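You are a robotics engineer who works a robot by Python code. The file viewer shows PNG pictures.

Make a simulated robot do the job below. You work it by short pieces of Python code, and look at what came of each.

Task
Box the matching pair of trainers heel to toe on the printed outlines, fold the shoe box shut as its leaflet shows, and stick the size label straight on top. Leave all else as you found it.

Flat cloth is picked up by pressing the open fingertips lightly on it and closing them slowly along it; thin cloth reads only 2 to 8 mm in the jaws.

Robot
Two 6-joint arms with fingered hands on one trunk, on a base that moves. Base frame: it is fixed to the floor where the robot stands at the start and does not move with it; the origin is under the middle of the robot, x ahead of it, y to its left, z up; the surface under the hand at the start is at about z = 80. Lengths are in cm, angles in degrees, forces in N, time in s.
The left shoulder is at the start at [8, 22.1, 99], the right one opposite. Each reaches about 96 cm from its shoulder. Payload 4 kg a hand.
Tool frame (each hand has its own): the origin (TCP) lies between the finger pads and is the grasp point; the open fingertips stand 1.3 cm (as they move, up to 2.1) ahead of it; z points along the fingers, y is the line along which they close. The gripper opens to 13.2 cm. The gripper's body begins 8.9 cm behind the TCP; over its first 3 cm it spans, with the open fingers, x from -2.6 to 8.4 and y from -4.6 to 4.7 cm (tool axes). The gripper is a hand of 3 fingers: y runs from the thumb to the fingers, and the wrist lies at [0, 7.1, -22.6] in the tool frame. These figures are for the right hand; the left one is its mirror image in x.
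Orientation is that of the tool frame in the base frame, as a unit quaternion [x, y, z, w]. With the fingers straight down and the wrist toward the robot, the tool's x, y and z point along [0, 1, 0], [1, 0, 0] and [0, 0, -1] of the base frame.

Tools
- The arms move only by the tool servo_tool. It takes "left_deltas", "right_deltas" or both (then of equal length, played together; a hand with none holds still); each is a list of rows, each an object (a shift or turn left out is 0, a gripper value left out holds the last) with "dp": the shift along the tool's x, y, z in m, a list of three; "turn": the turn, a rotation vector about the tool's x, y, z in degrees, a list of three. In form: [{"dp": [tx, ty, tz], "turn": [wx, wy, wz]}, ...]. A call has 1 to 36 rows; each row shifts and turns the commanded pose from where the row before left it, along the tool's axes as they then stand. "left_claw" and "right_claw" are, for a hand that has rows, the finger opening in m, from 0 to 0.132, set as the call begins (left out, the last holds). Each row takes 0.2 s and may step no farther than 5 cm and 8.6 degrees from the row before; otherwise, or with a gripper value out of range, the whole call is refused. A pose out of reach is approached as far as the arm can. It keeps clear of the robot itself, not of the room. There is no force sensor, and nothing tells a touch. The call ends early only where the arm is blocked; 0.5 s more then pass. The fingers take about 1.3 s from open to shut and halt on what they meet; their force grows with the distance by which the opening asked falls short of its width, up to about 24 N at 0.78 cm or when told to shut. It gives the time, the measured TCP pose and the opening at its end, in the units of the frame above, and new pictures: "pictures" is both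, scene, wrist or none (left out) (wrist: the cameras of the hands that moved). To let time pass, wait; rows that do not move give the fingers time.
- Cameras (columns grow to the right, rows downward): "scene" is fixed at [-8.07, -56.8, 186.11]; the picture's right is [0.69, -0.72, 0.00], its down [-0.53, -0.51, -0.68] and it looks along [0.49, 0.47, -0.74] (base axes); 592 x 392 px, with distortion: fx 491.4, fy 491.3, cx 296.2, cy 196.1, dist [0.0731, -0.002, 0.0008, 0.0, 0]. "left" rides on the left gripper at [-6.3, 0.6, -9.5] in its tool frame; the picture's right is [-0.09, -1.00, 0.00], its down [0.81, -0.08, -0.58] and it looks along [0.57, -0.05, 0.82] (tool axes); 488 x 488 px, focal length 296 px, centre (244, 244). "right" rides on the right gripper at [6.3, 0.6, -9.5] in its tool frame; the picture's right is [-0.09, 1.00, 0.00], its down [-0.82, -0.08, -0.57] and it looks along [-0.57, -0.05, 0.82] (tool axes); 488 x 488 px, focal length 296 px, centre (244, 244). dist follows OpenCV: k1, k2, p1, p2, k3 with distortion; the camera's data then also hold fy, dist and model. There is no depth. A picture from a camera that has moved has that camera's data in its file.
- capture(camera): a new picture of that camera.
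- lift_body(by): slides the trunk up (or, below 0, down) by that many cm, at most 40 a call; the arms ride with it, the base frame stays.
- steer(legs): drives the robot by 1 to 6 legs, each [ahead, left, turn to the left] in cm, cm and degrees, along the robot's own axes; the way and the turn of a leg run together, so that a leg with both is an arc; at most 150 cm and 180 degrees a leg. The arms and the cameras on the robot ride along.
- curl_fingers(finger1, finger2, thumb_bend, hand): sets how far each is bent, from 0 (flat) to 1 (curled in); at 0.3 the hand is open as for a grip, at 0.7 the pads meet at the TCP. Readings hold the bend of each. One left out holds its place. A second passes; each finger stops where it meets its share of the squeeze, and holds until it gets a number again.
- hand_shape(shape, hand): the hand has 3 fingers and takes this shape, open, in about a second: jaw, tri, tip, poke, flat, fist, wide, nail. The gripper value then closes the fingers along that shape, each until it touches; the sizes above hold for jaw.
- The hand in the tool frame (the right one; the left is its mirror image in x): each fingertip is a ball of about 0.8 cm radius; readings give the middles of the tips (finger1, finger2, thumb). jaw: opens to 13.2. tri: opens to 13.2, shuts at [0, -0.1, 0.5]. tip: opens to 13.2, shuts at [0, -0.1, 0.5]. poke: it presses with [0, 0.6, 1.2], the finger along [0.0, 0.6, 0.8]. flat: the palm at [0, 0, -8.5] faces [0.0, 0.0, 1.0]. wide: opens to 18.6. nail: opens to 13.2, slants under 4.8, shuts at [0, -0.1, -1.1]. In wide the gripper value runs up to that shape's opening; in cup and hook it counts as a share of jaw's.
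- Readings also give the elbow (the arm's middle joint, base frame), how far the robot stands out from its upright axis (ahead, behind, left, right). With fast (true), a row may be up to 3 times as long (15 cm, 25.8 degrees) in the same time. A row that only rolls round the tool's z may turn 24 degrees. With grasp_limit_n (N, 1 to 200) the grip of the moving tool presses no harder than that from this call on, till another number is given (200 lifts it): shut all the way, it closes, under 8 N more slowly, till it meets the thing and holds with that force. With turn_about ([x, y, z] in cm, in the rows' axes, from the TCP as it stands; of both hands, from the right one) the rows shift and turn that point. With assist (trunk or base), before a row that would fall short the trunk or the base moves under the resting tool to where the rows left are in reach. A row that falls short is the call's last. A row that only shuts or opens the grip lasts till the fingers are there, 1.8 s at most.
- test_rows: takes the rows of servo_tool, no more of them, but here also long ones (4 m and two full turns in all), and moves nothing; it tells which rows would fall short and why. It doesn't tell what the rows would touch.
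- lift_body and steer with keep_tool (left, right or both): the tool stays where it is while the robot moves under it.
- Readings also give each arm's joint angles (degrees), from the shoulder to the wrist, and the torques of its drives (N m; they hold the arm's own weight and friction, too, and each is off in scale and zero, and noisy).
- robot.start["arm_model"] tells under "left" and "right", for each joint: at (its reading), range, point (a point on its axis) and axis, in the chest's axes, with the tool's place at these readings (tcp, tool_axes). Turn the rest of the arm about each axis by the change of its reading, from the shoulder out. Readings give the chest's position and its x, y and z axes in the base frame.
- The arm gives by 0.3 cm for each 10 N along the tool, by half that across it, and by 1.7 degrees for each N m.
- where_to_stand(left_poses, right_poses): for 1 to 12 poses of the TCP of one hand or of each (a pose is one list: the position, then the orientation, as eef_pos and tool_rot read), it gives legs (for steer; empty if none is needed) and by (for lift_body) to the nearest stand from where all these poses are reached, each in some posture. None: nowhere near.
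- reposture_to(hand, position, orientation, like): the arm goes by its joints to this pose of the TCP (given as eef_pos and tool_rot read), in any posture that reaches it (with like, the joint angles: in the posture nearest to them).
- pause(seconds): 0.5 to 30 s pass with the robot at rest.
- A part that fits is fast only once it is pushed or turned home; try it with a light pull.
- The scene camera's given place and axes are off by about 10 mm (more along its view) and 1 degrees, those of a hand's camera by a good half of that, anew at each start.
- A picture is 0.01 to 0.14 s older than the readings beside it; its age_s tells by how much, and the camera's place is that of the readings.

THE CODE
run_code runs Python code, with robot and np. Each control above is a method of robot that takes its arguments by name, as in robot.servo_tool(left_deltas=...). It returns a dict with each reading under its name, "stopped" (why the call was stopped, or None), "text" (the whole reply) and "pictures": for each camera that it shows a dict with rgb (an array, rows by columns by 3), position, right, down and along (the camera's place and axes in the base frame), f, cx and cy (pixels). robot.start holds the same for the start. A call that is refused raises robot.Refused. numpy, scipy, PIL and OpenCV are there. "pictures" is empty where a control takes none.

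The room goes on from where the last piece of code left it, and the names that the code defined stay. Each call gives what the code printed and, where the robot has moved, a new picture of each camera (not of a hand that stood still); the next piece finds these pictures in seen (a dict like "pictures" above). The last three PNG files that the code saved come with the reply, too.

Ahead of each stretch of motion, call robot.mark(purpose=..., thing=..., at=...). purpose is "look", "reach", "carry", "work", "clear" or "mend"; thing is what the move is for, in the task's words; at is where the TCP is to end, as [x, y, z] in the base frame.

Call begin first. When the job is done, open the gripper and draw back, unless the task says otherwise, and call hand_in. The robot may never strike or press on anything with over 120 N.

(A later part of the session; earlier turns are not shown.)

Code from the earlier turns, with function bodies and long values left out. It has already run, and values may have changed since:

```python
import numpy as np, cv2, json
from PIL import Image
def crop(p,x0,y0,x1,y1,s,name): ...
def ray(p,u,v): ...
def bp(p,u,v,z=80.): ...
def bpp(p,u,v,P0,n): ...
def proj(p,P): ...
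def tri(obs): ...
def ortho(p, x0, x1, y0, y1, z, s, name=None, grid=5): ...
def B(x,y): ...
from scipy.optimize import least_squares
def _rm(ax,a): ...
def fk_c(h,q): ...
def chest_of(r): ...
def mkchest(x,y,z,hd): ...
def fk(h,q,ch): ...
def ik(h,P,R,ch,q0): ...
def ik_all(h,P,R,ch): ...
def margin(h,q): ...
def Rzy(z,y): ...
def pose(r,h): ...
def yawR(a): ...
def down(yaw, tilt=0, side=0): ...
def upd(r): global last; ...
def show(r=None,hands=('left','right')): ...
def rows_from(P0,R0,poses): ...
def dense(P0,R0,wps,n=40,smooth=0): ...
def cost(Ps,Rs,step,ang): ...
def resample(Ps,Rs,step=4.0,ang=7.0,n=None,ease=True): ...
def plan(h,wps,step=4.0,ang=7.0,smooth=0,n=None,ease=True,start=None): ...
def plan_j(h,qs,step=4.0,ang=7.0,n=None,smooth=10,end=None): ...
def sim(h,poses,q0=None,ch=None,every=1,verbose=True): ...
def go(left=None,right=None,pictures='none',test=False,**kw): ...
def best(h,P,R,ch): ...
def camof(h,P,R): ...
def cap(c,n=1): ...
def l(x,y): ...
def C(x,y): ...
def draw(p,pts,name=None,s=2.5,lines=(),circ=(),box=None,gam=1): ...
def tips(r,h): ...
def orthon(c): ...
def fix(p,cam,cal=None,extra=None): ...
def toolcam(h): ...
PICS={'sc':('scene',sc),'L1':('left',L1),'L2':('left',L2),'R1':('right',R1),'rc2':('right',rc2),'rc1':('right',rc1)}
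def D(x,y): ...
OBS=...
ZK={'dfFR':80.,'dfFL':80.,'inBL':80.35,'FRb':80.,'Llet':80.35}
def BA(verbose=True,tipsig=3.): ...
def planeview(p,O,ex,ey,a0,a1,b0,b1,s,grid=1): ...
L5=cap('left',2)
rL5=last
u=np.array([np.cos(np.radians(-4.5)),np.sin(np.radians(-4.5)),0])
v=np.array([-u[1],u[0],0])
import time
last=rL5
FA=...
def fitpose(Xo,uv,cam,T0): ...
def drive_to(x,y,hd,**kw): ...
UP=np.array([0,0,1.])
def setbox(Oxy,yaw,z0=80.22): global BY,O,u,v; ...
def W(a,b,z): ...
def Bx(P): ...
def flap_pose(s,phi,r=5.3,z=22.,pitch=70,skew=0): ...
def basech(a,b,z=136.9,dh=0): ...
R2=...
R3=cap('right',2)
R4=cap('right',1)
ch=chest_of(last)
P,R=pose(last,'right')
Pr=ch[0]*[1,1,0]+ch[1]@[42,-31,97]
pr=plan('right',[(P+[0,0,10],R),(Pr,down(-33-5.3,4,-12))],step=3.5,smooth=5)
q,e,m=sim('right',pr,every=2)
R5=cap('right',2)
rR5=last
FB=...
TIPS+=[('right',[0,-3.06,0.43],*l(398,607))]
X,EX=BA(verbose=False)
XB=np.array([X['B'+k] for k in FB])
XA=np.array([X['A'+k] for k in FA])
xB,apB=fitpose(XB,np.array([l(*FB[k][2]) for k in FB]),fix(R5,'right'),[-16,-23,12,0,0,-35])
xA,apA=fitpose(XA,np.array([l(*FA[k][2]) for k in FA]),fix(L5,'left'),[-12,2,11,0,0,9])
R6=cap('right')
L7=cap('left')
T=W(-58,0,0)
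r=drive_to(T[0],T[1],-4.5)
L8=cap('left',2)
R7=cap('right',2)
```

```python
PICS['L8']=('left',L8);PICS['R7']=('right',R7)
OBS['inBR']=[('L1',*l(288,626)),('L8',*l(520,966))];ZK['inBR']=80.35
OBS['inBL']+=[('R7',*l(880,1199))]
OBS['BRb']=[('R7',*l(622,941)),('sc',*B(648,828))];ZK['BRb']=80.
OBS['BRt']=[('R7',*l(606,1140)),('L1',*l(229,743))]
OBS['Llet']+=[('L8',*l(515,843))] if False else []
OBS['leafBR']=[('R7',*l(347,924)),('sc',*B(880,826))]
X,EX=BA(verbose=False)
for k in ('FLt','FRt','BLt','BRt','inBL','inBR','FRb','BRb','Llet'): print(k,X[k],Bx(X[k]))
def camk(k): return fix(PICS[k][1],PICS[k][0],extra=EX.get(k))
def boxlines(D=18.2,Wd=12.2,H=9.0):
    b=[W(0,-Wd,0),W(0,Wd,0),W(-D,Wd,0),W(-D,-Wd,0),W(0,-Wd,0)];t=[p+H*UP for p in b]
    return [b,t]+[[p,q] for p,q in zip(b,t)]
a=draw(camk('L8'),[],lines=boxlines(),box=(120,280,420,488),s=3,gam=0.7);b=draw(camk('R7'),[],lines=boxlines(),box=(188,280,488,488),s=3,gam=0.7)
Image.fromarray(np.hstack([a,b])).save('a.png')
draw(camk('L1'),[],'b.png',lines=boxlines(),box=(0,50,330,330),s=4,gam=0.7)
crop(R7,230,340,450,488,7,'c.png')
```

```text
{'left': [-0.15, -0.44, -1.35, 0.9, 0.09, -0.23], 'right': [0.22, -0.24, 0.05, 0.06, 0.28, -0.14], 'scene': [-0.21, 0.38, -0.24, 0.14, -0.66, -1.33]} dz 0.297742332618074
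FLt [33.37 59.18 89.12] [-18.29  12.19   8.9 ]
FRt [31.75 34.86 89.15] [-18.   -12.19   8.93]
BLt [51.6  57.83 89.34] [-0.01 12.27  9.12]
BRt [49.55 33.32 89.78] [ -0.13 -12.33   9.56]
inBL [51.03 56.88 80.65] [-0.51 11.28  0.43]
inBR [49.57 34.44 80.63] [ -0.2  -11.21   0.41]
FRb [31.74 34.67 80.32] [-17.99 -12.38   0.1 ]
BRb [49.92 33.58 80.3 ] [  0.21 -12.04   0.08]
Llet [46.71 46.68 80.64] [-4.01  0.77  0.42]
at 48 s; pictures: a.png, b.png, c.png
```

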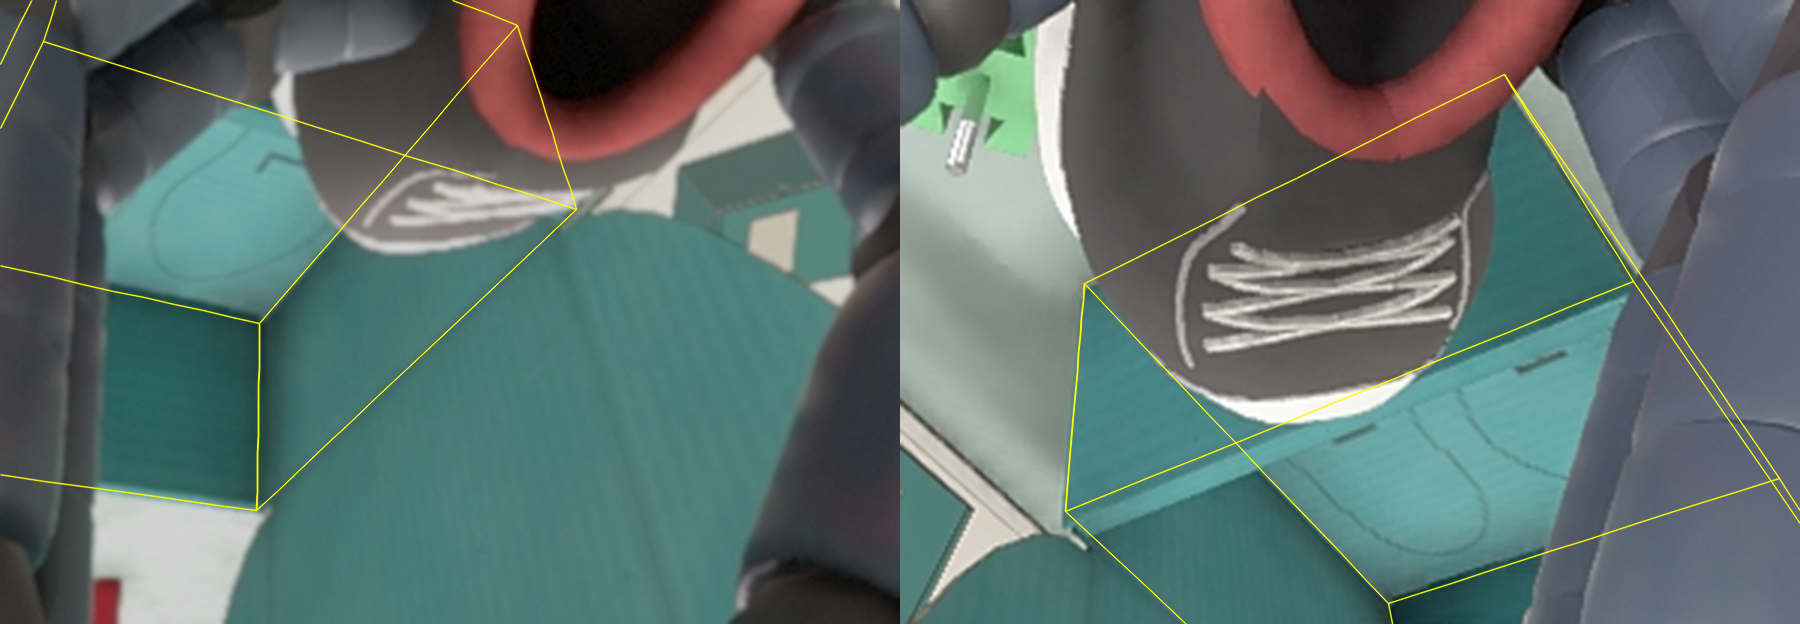

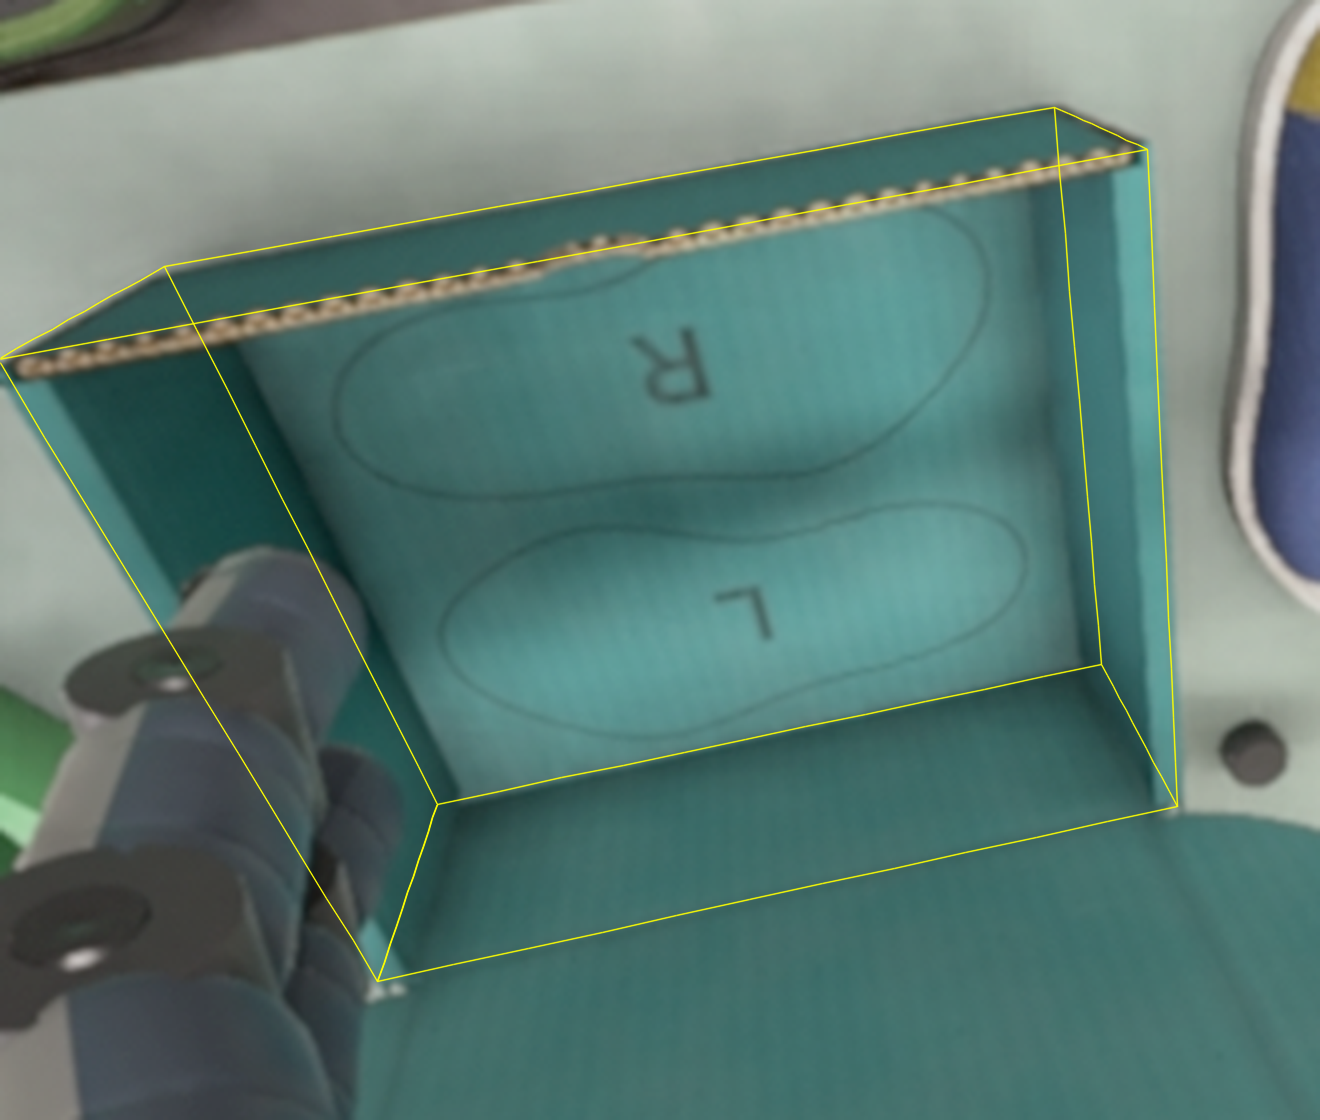

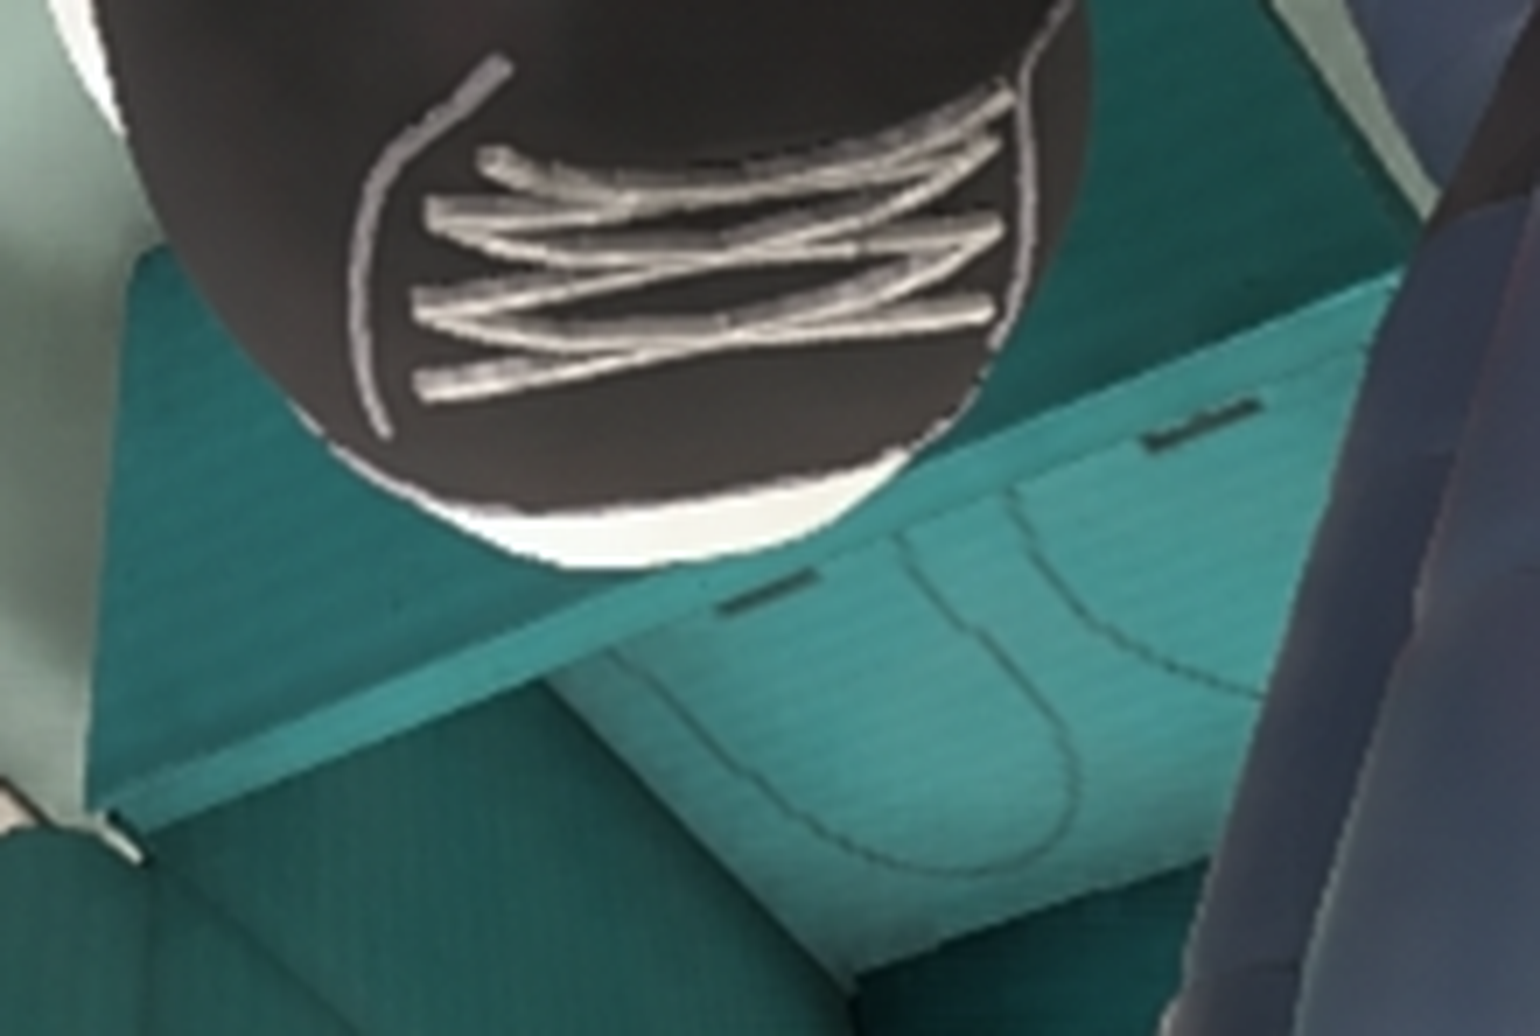

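```python
def E4(x,y): return (x/4,50+y/4)
oL=[(1026,560),(1015,532),(985,512),(930,502),(870,510),(810,530),(750,539),(680,533),(610,526),(550,537),(490,568),(452,603),(441,632),(455,670),(500,703),(570,729),(640,738),(710,728),(780,703),(850,678),(920,660),(980,630),(1015,597)]
oR=[(990,285),(985,250),(962,222),(935,208),(655,262),(600,285),(540,296),(470,303),(400,327),(352,365),(334,405),(345,448),(390,483),(460,498),(540,495),(620,483),(700,477),(780,477),(840,465),(900,425),(955,365),(982,320)]
c1=camk('L1')
OL=np.array([bp(c1,*E4(*p),80.62) for p in oL]);OR=np.array([bp(c1,*E4(*p),80.62) for p in oR])
print(Bx(OL)[:,:2].round(2).tolist());print(Bx(OR)[:,:2].round(2).tolist())
# sole rims (top of the white band) as seen at rest
cA=camk('L2');cB=camk('R2')
rimA=[(597,170),(560,181),(530,215),(512,270),(506,330),(510,390),(516,440),(500,490),(484,540),(479,580),(486,620),(635,183),(665,222),(685,510),(689,550)]
rimB=[(660,214),(625,255),(605,310),(598,380),(598,450),(596,510),(587,570),(583,630),(720,217),(755,255),(775,310),(782,370),(773,490),(790,550),(808,610),(814,655)]
SA=np.array([bp(cA,*l(*p),81.6) for p in rimA]);SB=np.array([bp(cB,*l(*p),81.6) for p in rimB])
from scipy.interpolate import splprep,splev
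def closed(Pts):
    Pts=np.vstack([Pts,Pts[:1]]);tck,_=splprep(Pts[:,:2].T,s=0.02,per=True);return np.array(splev(np.linspace(0,1,800),tck)).T
CL=closed(OL)
# the R outline is the mirror image of L: fit it to the visible points
from scipy.spatial import cKDTree
def fit2(src,curve,x0):
    T=cKDTree(curve);c=src[:,:2].mean(0)
    def ap2(x,Y):
        a=np.radians(x[2]);return (Y[:,:2]-c)@np.array([[np.cos(a),np.sin(a)],[-np.sin(a),np.cos(a)]])+c+x[:2]
    r=least_squares(lambda x:T.query(ap2(x,src))[0],x0,diff_step=None,x_scale=[1,1,5],jac='3-point',method='trf') if False else __import__('scipy.optimize',fromlist=['minimize']).minimize(lambda x:(T.query(ap2(x,src))[0]**2).sum(),x0,method='Nelder-Mead',options=dict(initial_simplex=np.array(x0)+np.vstack([np.zeros(3),np.diag([.5,.5,2])])))
    print('rms',np.sqrt(r.fun/len(src)));return r.x,c,(lambda Y:ap2(r.x,np.atleast_2d(Y)))
bl=Bx(np.c_[CL,np.full(len(CL),80.6)]);mir=np.array([W(a-8.6,-b,0)[:2] for a,b,_ in bl])
x,c,f=fit2(OR,mir,[0,0,0.]);print('R vs mirrored L',x)
a_=np.radians(-x[2]);CR=(mir-c-x[:2])@np.array([[np.cos(a_),np.sin(a_)],[-np.sin(a_),np.cos(a_)]])+c
xa,ca,fa=fit2(SA,CL,[-16.5,47.5,1.]);print(xa);xb,cb,fb=fit2(SB,CR,[-12.5,81.3,-1.]);print(xb)
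im=np.full((620,800,3),255,np.uint8)
def px(Pw): b_=Bx(np.c_[Pw[:,:2],np.full(len(Pw),80.)]);return np.c_[400-b_[:,1]*30,20-b_[:,0]*30].astype(np.int32)
for Cc in (CL,CR): cv2.polylines(im,[px(Cc)],True,(0,0,0),1)
cv2.polylines(im,[px(np.array([W(-.35,11.25,0),W(-.35,-11.25,0),W(-17.85,-11.25,0),W(-17.85,11.25,0)]))],True,(0,120,120),2)
for Pts in (fa(SA),fb(SB)):
    for p in px(Pts): cv2.circle(im,tuple(int(t) for t in p),3,(255,0,0),-1)
Image.fromarray(im).save('a.png')
```

```text
[[-4.96, 9.81], [-6.05, 9.55], [-6.96, 8.64], [-7.67, 6.9], [-7.8, 4.93], [-7.54, 2.9], [-7.64, 0.96], [-8.29, -1.14], [-8.96, -3.16], [-8.99, -5.04], [-8.38, -7.14], [-7.48, -8.69], [-6.59, -9.39], [-5.18, -9.49], [-3.65, -8.57], [-2.12, -6.72], [-1.2, -4.56], [-1.01, -2.12], [-1.43, 0.48], [-1.84, 3.08], [-1.98, 5.63], [-2.67, 7.89], [-3.66, 9.27]]
[[-13.95, 9.73], [-14.93, 9.71], [-15.79, 9.14], [-16.28, 8.43], [-16.21, 0.39], [-15.89, -1.26], [-15.89, -2.95], [-16.04, -4.84], [-15.76, -6.9], [-15.01, -8.55], [-14.05, -9.48], [-12.82, -9.71], [-11.58, -8.93], [-10.73, -7.17], [-10.36, -4.88], [-10.25, -2.45], [-9.95, -0.04], [-9.46, 2.36], [-9.46, 4.29], [-10.35, 6.37], [-11.85, 8.35], [-13.01, 9.36]]
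rms 0.09692696925098548
R vs mirrored L [-0.23 -0.19 -1.44]
rms 0.07759938851411072
[-15.52  47.85   1.2 ]
rms 0.09804172448576386
[-12.29  81.52   0.7 ]
at 48 s; pictures: a.png
```

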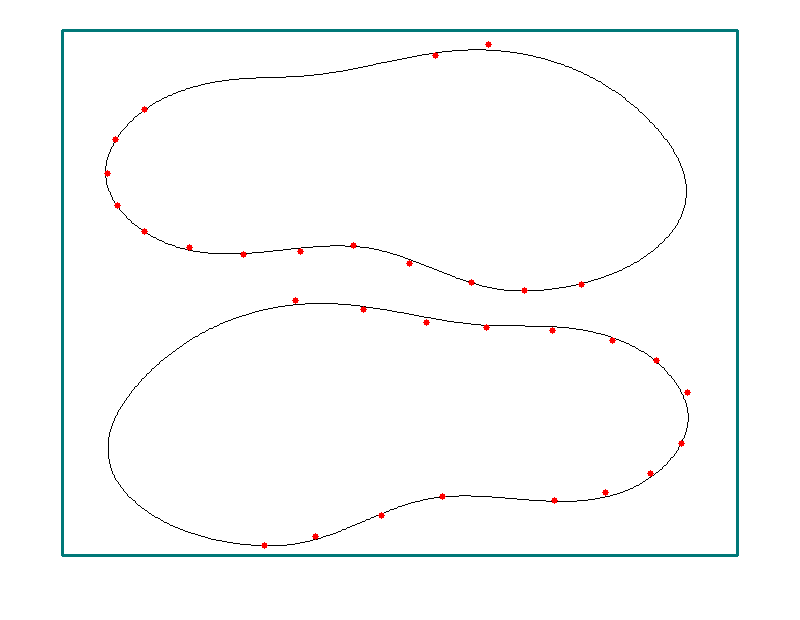

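```python
def T4(P,R): T=np.eye(4);T[:3,:3]=R;T[:3,3]=P;return T
def aff(fn):
    o=fn(np.zeros(3))[0];M=np.stack([fn(e)[0]-o for e in np.eye(3)],1);return T4(o,M)
def place_pose(apX,rhold,h,x2,c2,bias=0,dz=0.33):
    Th=T4(*pose(rhold,h));Theld=aff(apX)
    Rz=yawR(x2[2]);c3=np.r_[c2,0];Tt=T4(c3+np.r_[x2[:2],dz]+bias*u-Rz@c3,Rz)
    T=Tt@np.linalg.inv(Theld)@Th;return T[:3,3],T[:3,:3],np.linalg.inv(Th)@Theld
xA,apA=fitpose(np.array([X['A'+k] for k in FA]),np.array([l(*FA[k][2]) for k in FA]),fix(L5,'left'),[-12,2,11,0,0,9])
xB,apB=fitpose(np.array([X['B'+k] for k in FB]),np.array([l(*FB[k][2]) for k in FB]),fix(R5,'right'),[-16,-23,12,0,0,-35])
PLt,RLt,HA=place_pose(apA,rL5,'left',xa,ca,bias=-0.1);PRt,RRt,HB=place_pose(apB,rR5,'right',xb,cb,bias=0.3)
for h,P,R,tp,sg in (('left',PLt,RLt,last['left_fingertips'],-1),('right',PRt,RRt,last['right_fingertips'],1)):
    print(h,Bx(P),'z',R[:,2],'y',R[:,1]);print(Bx(np.array(tp)@R.T+P))
    k=0.2 if h=='left' else 0.65
    print('outer',Bx(np.array([[0,sg*(7.0+k),-1.8],[0,sg*7.05,-4.9],[0,sg*4.6,-10]])@R.T+P))
    print(best(h,P,R,chest_of(last)));print('above',best(h,P+[0,0,10.5],R,chest_of(last)))
```

```text
res [-0.5 -1.2  0.2 -1.8 -1.  -0.8  1.   0.9 -0.1  0.5  0.6  2.1]
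res [ 1.1  1.  -0.1 -0.3  0.6  0.6  0.1 -0.8 -0.2  1.6 -0.5 -0.6 -1.3  0.4 -0.1 -0.3  0.9 -0.3  0.  -0.6 -0.6 -0.6]
left [-7.62  3.24  4.61] z [ 0.1  -0.15 -0.98] y [-0.99  0.1  -0.12]
[[-7.72  4.51  4.82]
 [-7.75  2.1   5.26]
 [-2.07  2.97  4.94]]
outer [[-0.68  3.31  7.24]
 [-1.19  3.75 10.27]
 [-4.2   4.53 15.  ]]
[ -25.   -3.  111.  -13.  -62. -152.] m20
above [ -25.    3.  123.  -12.  -80. -157.] m15
right [-9.64 -2.81  4.14] z [-0.11 -0.13 -0.99] y [-0.99  0.07  0.1 ]
[[-15.64  -4.1    4.53]
 [-15.78  -1.84   4.03]
 [-10.    -2.8    4.58]]
outer [[-17.08  -2.65   6.68]
 [-16.18  -2.2    9.68]
 [-13.24  -1.45  14.45]]
[ -33.    7.  102.  -23.  -82. -153.] m19 | [-33.   7. 102. 157.  82.  27.] m7
above [ -33.   12.  113.  -23.  -98. -160.] m12 | [-33.  12. 113. 157.  98.  20.] m7
at 48 s; pictures: none, as the robot has not moved
```

```python
wp=[(PLt-2.0*u+[0,0,12],RLt),(PLt-0.9*u+[0,0,5],RLt),(PLt-0.4*u+[0,0,1.5],RLt)]
pl=plan('left',wp,step=3.0,smooth=2)
soleA=(np.linalg.inv(np.eye(4))@HA@np.c_[np.vstack([SA*[1,1,0]+[0,0,80.3],[[59.6,-11.9,80.6],[63.5,-9,80.4]]]),np.ones(len(SA)+2)].T).T[:,:3]
for P,R in pl[::2]:
    b=Bx(soleA@R.T+P);print(Bx(P),'a max %.1f b %.1f..%.1f zmin %.1f'%(b[:,0].max(),b[:,1].min(),b[:,1].max(),b[:,2].min()))
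print(sim('left',pl,verbose=False))
```

```text
[-15.21  22.94  16.67] a max -6.3 b 12.2..30.5 zmin 11.0
[-13.63  17.38  16.65] a max -5.4 b 5.6..24.7 zmin 11.5
[-12.06  11.82  16.64] a max -4.4 b -0.7..18.9 zmin 11.9
[-10.48   6.26  16.62] a max -3.4 b -6.9..13.0 zmin 12.2
[-9.09  3.24 13.26] a max -2.4 b -10.1..9.8 zmin 9.1
[-8.22  3.24  7.54] a max -1.5 b -10.1..9.8 zmin 3.3
(array([ -25.29,   -3.02,    0.  ,  113.59,  -12.91,  -64.87, -152.79]), np.float64(1.818197125627026e-10), np.float64(6.557343547715192))
at 48 s; pictures: none, as the robot has not moved
```

```python
robot.mark(purpose='carry',thing='left trainer',at=PLt.tolist())
r=go(left=pl);show(hands=['left']);print(Bx(pose(r,'left')[0]),r['left_fingertips'])
L9=cap('left',2);rL9=last
def c3(Cc,z=80.62): return np.c_[Cc,np.full(len(Cc),z)][::8]
draw(fix(L9,'left'),[],'a.png',lines=boxlines()+[c3(CL),c3(CR)],gam=0.7)
crop(cap('scene'),90,20,260,230,6,'b.png')
```

```text
left P [42.94, 49.73, 86.21] z [0.1, -0.15, -0.98] y [-0.99, 0.1, -0.12] w 4.3 q [ -25.3   -3.3  113.8  -13.3  -64.8 -152.5]
base [-6.91, 49.88, -4.9] chest [-6.44, 49.84, 136.95] t 51.2
[-8.01  3.51  5.99] [[-1.23, 0.11, -0.39], [1.22, 0.02, -0.49], [-0.05, -5.67, 0.54]]
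at 51 s; pictures: scene, left, a.png, b.png
```

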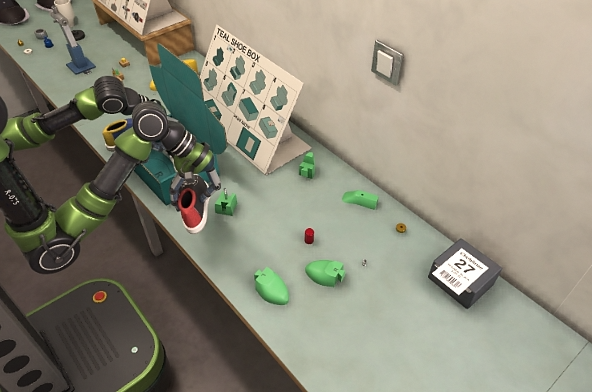

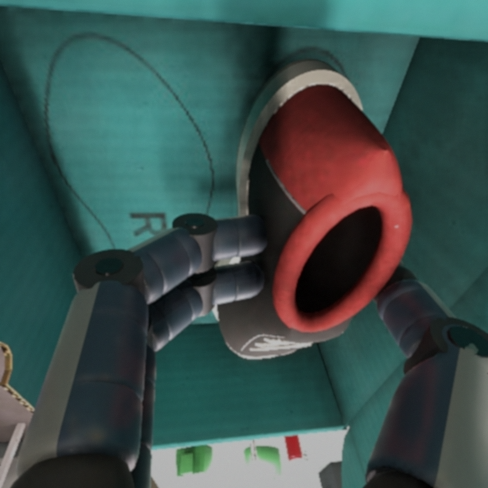

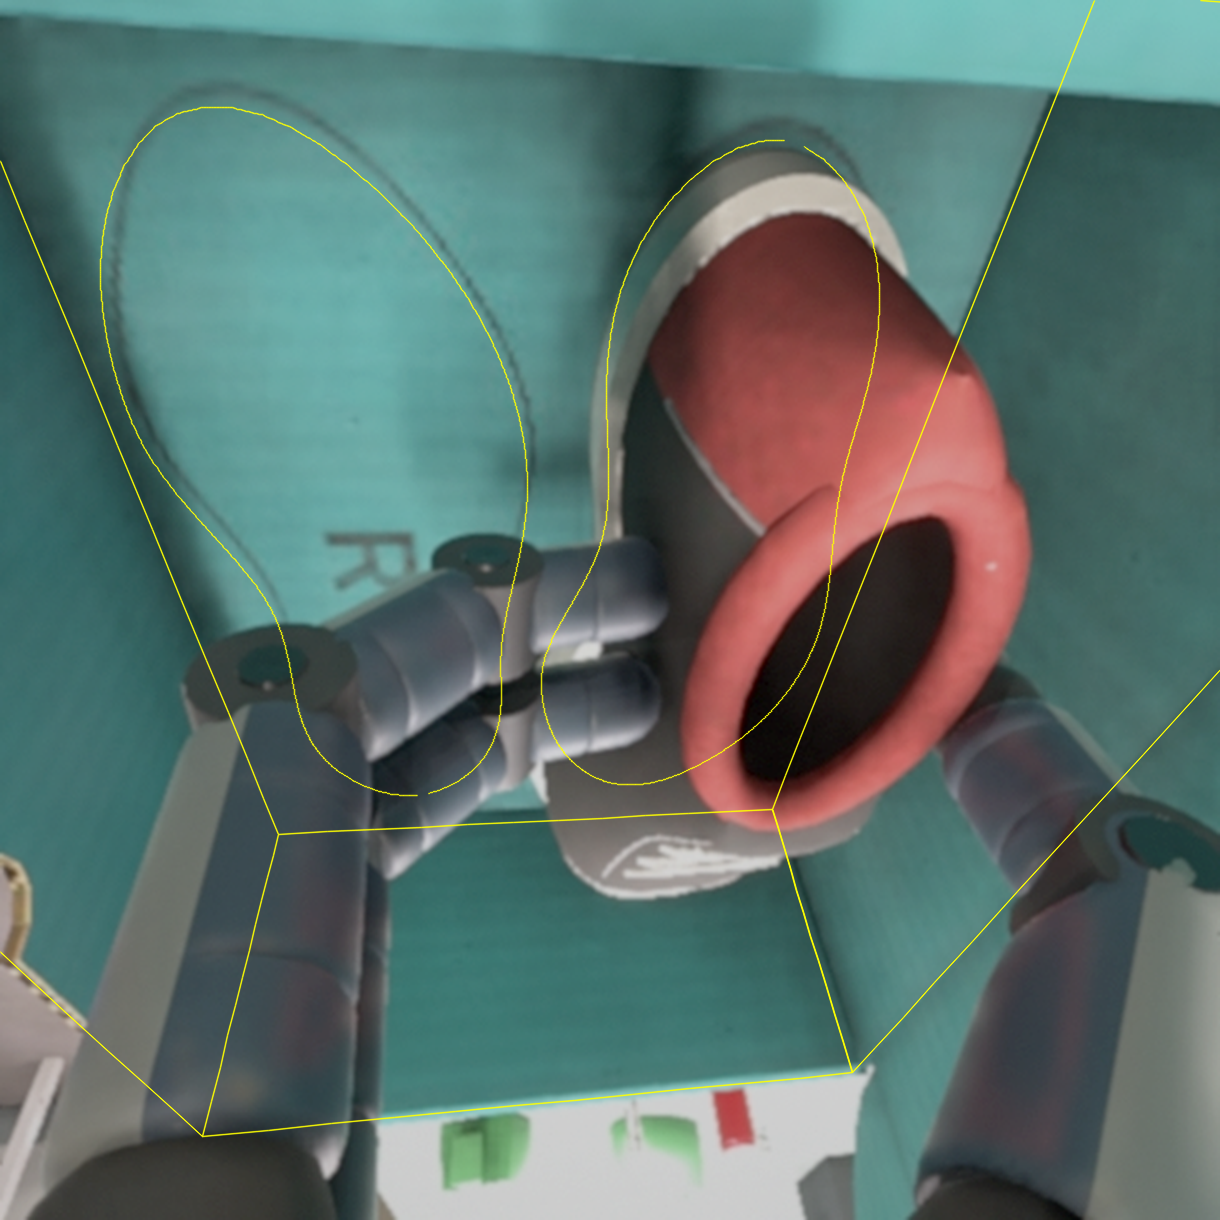

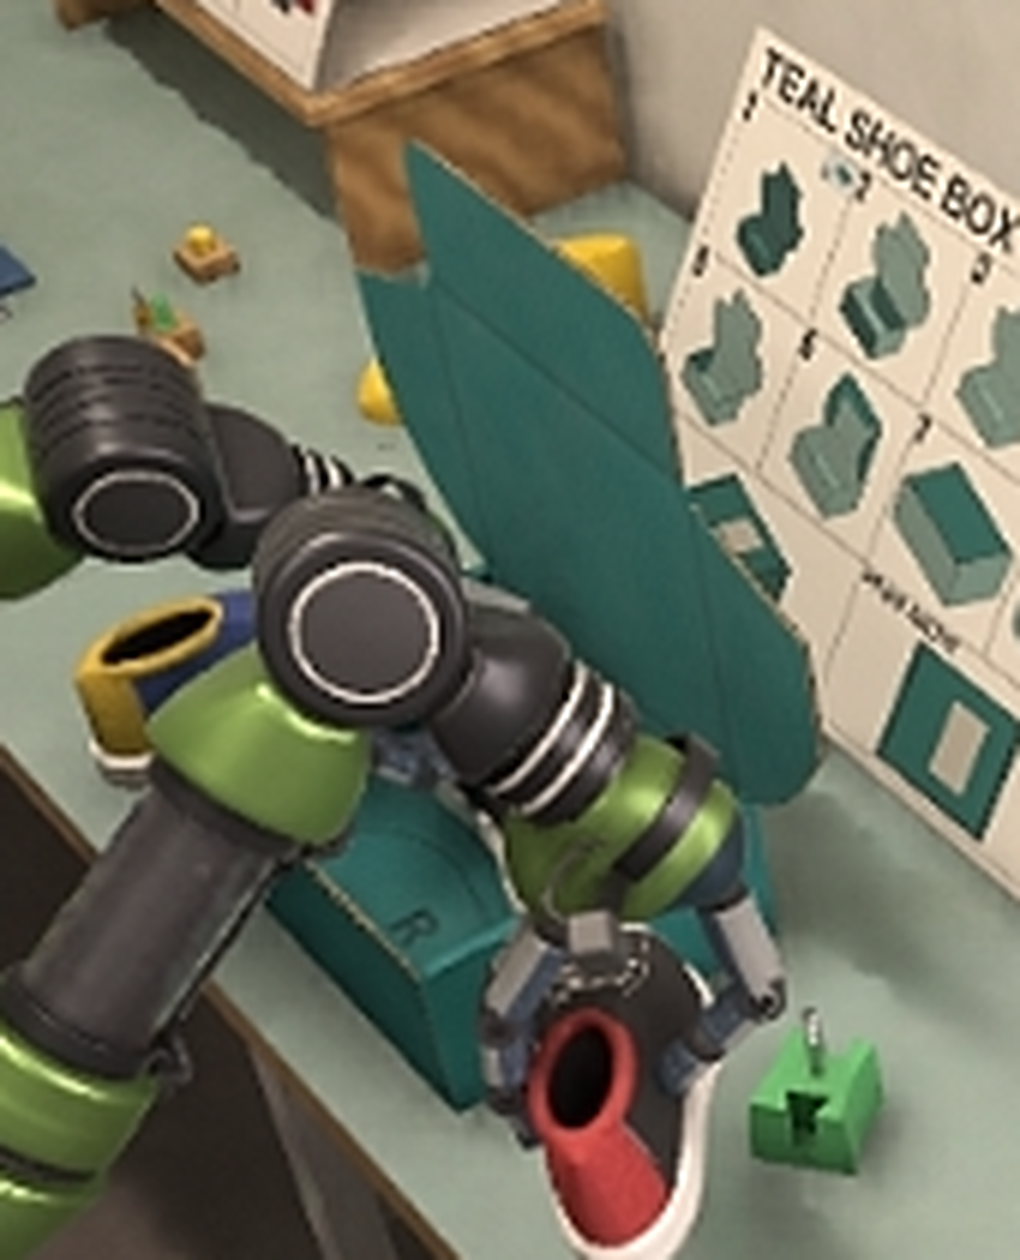

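```python
pl=plan('left',[(PLt+0.3*v+[0,0,-0.05],RLt)],step=0.8,ease=False)
r=go(left=pl);print(Bx(pose(r,'left')[0]))
robot.mark(purpose='clear',thing='left trainer',at=(PLt+[0,0,12]).tolist())
r=upd(robot.curl_fingers(finger1=0.60,finger2=0.60,thumb_bend=0.395,hand='left'));print(r['left_fingertips'],r['left_bend'])
L10=cap('left',2);rL10=last
draw(fix(L10,'left'),[],'a.png',lines=boxlines()+[c3(CL),c3(CR)],gam=0.7)
```

```text
[-7.67  3.38  4.73]
[[-1.19, 2.53, 0.45], [1.19, 2.43, 0.51], [-0.01, -6.14, 0.41]] [0.6, 0.6, 0.39]
at 54 s; pictures: scene, left, a.png
```

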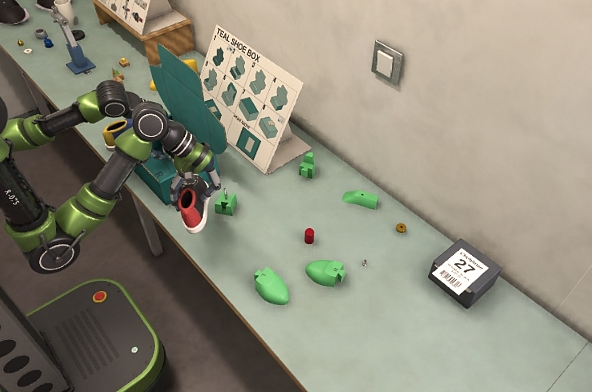

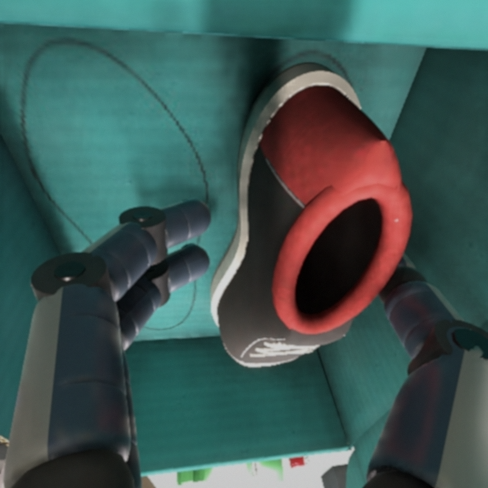

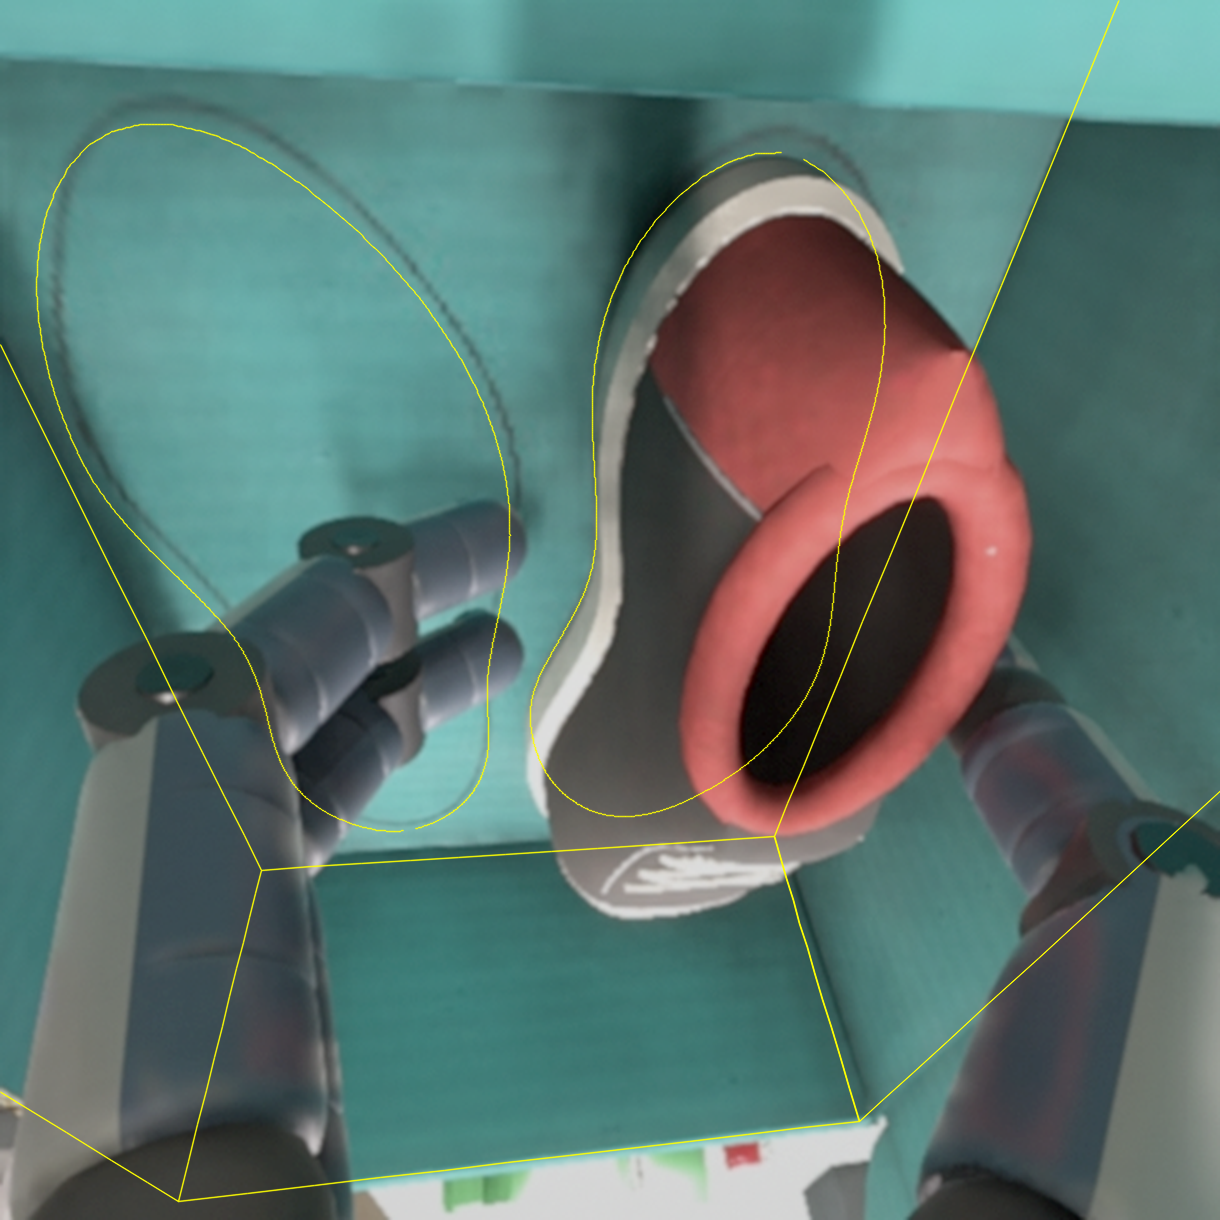

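```python
P,R=pose(last,'left')
Pobs=W(-11,18,19);Robs=down(BY+14,5,-14)
pl=plan('left',[(P+[0,0,5.5],R),(P+[0,0,10]-2*u+1*v,R),(Pobs,Robs)],step=3.0,smooth=2)
Pab=PRt+0.3*u+[0,0,10.8]
Pr0,Rr0=pose(last,'right')
pr=plan('right',[(Pab+[0,0,0.5]-6*v,RRt),(Pab,RRt)],step=3.3,smooth=3)
pr=[(Pr0,Rr0)]*4+pr
print(len(pl),len(pr))
print(sim('left',pl,verbose=False));print(sim('right',pr,every=2))
soleB=(HB@np.c_[np.vstack([SB*[1,1,0]+[0,0,80.3],[[49.8,-24.8,80.6],[52.5,-27,80.4],[47,-27,80.4]]]),np.ones(len(SB)+3)].T).T[:,:3]
for i,(P,R) in enumerate(pr):
    b=Bx(soleB@R.T+P);print(i,Bx(pl[min(i,len(pl)-1)][0]),Bx(P),'a %.1f..%.1f b %.1f..%.1f zmin %.1f'%(b[:,0].min(),b[:,0].max(),b[:,1].min(),b[:,1].max(),b[:,2].min()))
t=go(left=pl,right=pr,test=True);print(t)
```

```text
10 14
(array([  -1.45,   -3.97,    0.  ,  138.13,   -1.59,  -87.54, -159.02]), np.float64(1.5738880698447162e-10), np.float64(8.872883144015418))
0 [33.   15.53 96.92] [  0.61  -4.16 134.26 150.1   93.77  15.49] err 0.00 dq 1 elb [ 0.51 27.12 99.29] wr [ 28.96  24.42 118.44]
2 [33.   15.53 96.92] [  0.61  -4.16 134.26 150.1   93.77  15.49] err 0.00 dq 0 elb [ 0.51 27.12 99.29] wr [ 28.96  24.42 118.44]
4 [33.53 17.07 96.83] [ -1.72  -3.68 133.82 150.43  94.47  15.45] err 0.00 dq 2 elb [ 0.82 27.14 99.3 ] wr [ 29.35  25.6  118.47]
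6 [35.67 23.22 96.48] [-10.34  -0.94 131.02 152.34  96.72  15.22] err 0.00 dq 4 elb [ 2.61 27.52 99.41] wr [ 31.07  30.28 118.56]
8 [37.8  29.36 96.13] [-17.68   2.93 126.65 155.25  97.94  14.68] err 0.00 dq 4 elb [ 5.01 28.49 99.71] wr [ 33.04  34.9  118.61]
10 [39.92 35.52 95.78] [-23.77   7.6  120.79 158.96  97.96  13.83] err 0.00 dq 3 elb [  7.7   30.05 100.3 ] wr [ 35.26  39.52 118.6 ]
12 [40.99 41.91 95.3 ] [-30.98  11.8  114.42 157.81  97.74  18.02] err 0.00 dq 4 elb [  9.66  32.23 101.04] wr [ 36.42  45.39 118.22]
13 [41.12 43.53 95.16] [-32.88  12.85 112.71 156.92  97.72  19.72] err 0.00 dq 2 elb [ 10.07  32.88 101.26] wr [ 36.54  47.01 118.09]
(array([-32.88,  12.85,   0.  , 112.71, 156.92,  97.72,  19.72]), np.float64(4.3555272925702024e-10), np.float64(4.666153553677049))
0 [-7.63  3.38  5.97] [-15.24 -31.36  16.7 ] a -22.2..-9.9 b -36.2..-18.9 zmin 11.3
1 [-7.65  3.39  8.68] [-15.24 -31.36  16.7 ] a -22.2..-9.9 b -36.2..-18.9 zmin 11.3
2 [-8.2   3.67 11.32] [-15.24 -31.36  16.7 ] a -22.2..-9.9 b -36.2..-18.9 zmin 11.3
3 [-9.23  4.35 13.72] [-15.24 -31.36  16.7 ] a -22.2..-9.9 b -36.2..-18.9 zmin 11.3
4 [-9.83  6.42 15.27] [-14.82 -29.79  16.61] a -21.7..-10.0 b -34.8..-17.2 zmin 11.3
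5 [-10.09   8.99  16.1 ] [-14.   -26.64  16.44] a -20.7..-10.0 b -32.0..-13.7 zmin 11.3
6 [-10.35  11.57  16.93] [-13.18 -23.49  16.26] a -19.8..-10.0 b -29.2..-10.3 zmin 11.4
7 [-10.61  14.14  17.76] [-12.36 -20.34  16.08] a -18.8..-9.7 b -26.3..-7.1 zmin 11.4
8 [-10.87  16.71  18.59] [-11.53 -17.19  15.91] a -17.9..-9.4 b -23.5..-3.9 zmin 11.5
9 [-11.  18.  19.] [-10.71 -14.05  15.73] a -17.1..-9.2 b -20.5..-0.8 zmin 11.6
10 [-11.  18.  19.] [ -9.91 -10.89  15.56] a -17.0..-8.9 b -17.6..2.1 zmin 11.6
11 [-11.  18.  19.] [-9.42 -7.68 15.34] a -16.9..-8.8 b -14.4..5.2 zmin 11.6
12 [-11.  18.  19.] [-9.34 -4.43 15.08] a -16.9..-8.8 b -11.2..8.4 zmin 11.3
13 [-11.  18.  19.] [-9.34 -2.81 14.94] a -16.9..-8.8 b -9.6..10.0 zmin 11.2
every row is in reach
left fingertips at the last pose, as now bent (base frame): [[38.5, 65.0, 98.3], [39.0, 62.7, 98.9], [47.1, 65.5, 99.4]]
right fingertips at the last pose, as now bent (base frame): [[34.9, 42.8, 95.4], [35.0, 45.1, 95.0], [40.7, 43.7, 95.5]]
at 54 s; pictures: scene
```

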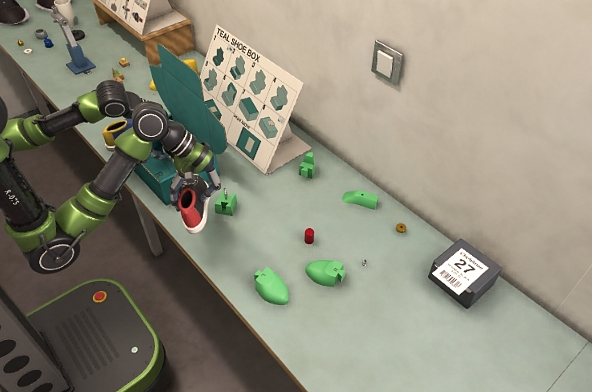

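```python
robot.mark(purpose='carry',thing='right trainer',at=PRt.tolist())
r=go(left=pl,right=pr);show();print(r['right_fingertips'])
L11=cap('left',2);R8=cap('right',2);r11=last
draw(fix(L11,'left'),[],'a.png',lines=boxlines()+[c3(CL),c3(CR)],gam=0.7)
draw(fix(R8,'right'),[],'b.png',lines=boxlines()+[c3(CL),c3(CR)],gam=0.7)
```

```text
left P [41.28, 64.38, 99.38] z [0.13, -0.22, -0.97] y [-0.98, -0.18, -0.09] w 7.07 q [  -1.7   -3.8  138.6   -1.8  -88.  -159.2]
right P [41.03, 43.5, 94.9] z [-0.11, -0.13, -0.99] y [-0.99, 0.07, 0.1] w 4.26 q [-33.2  12.3 113.3 156.6  97.7  19.9]
base [-6.91, 49.88, -4.9] chest [-6.5, 49.96, 136.93] t 57.2
[[1.17, 6.02, 0.39], [-1.14, 6.08, 0.57], [0.05, 0.41, -0.49]]
at 57 s; pictures: scene, right, left, a.png, b.png
```

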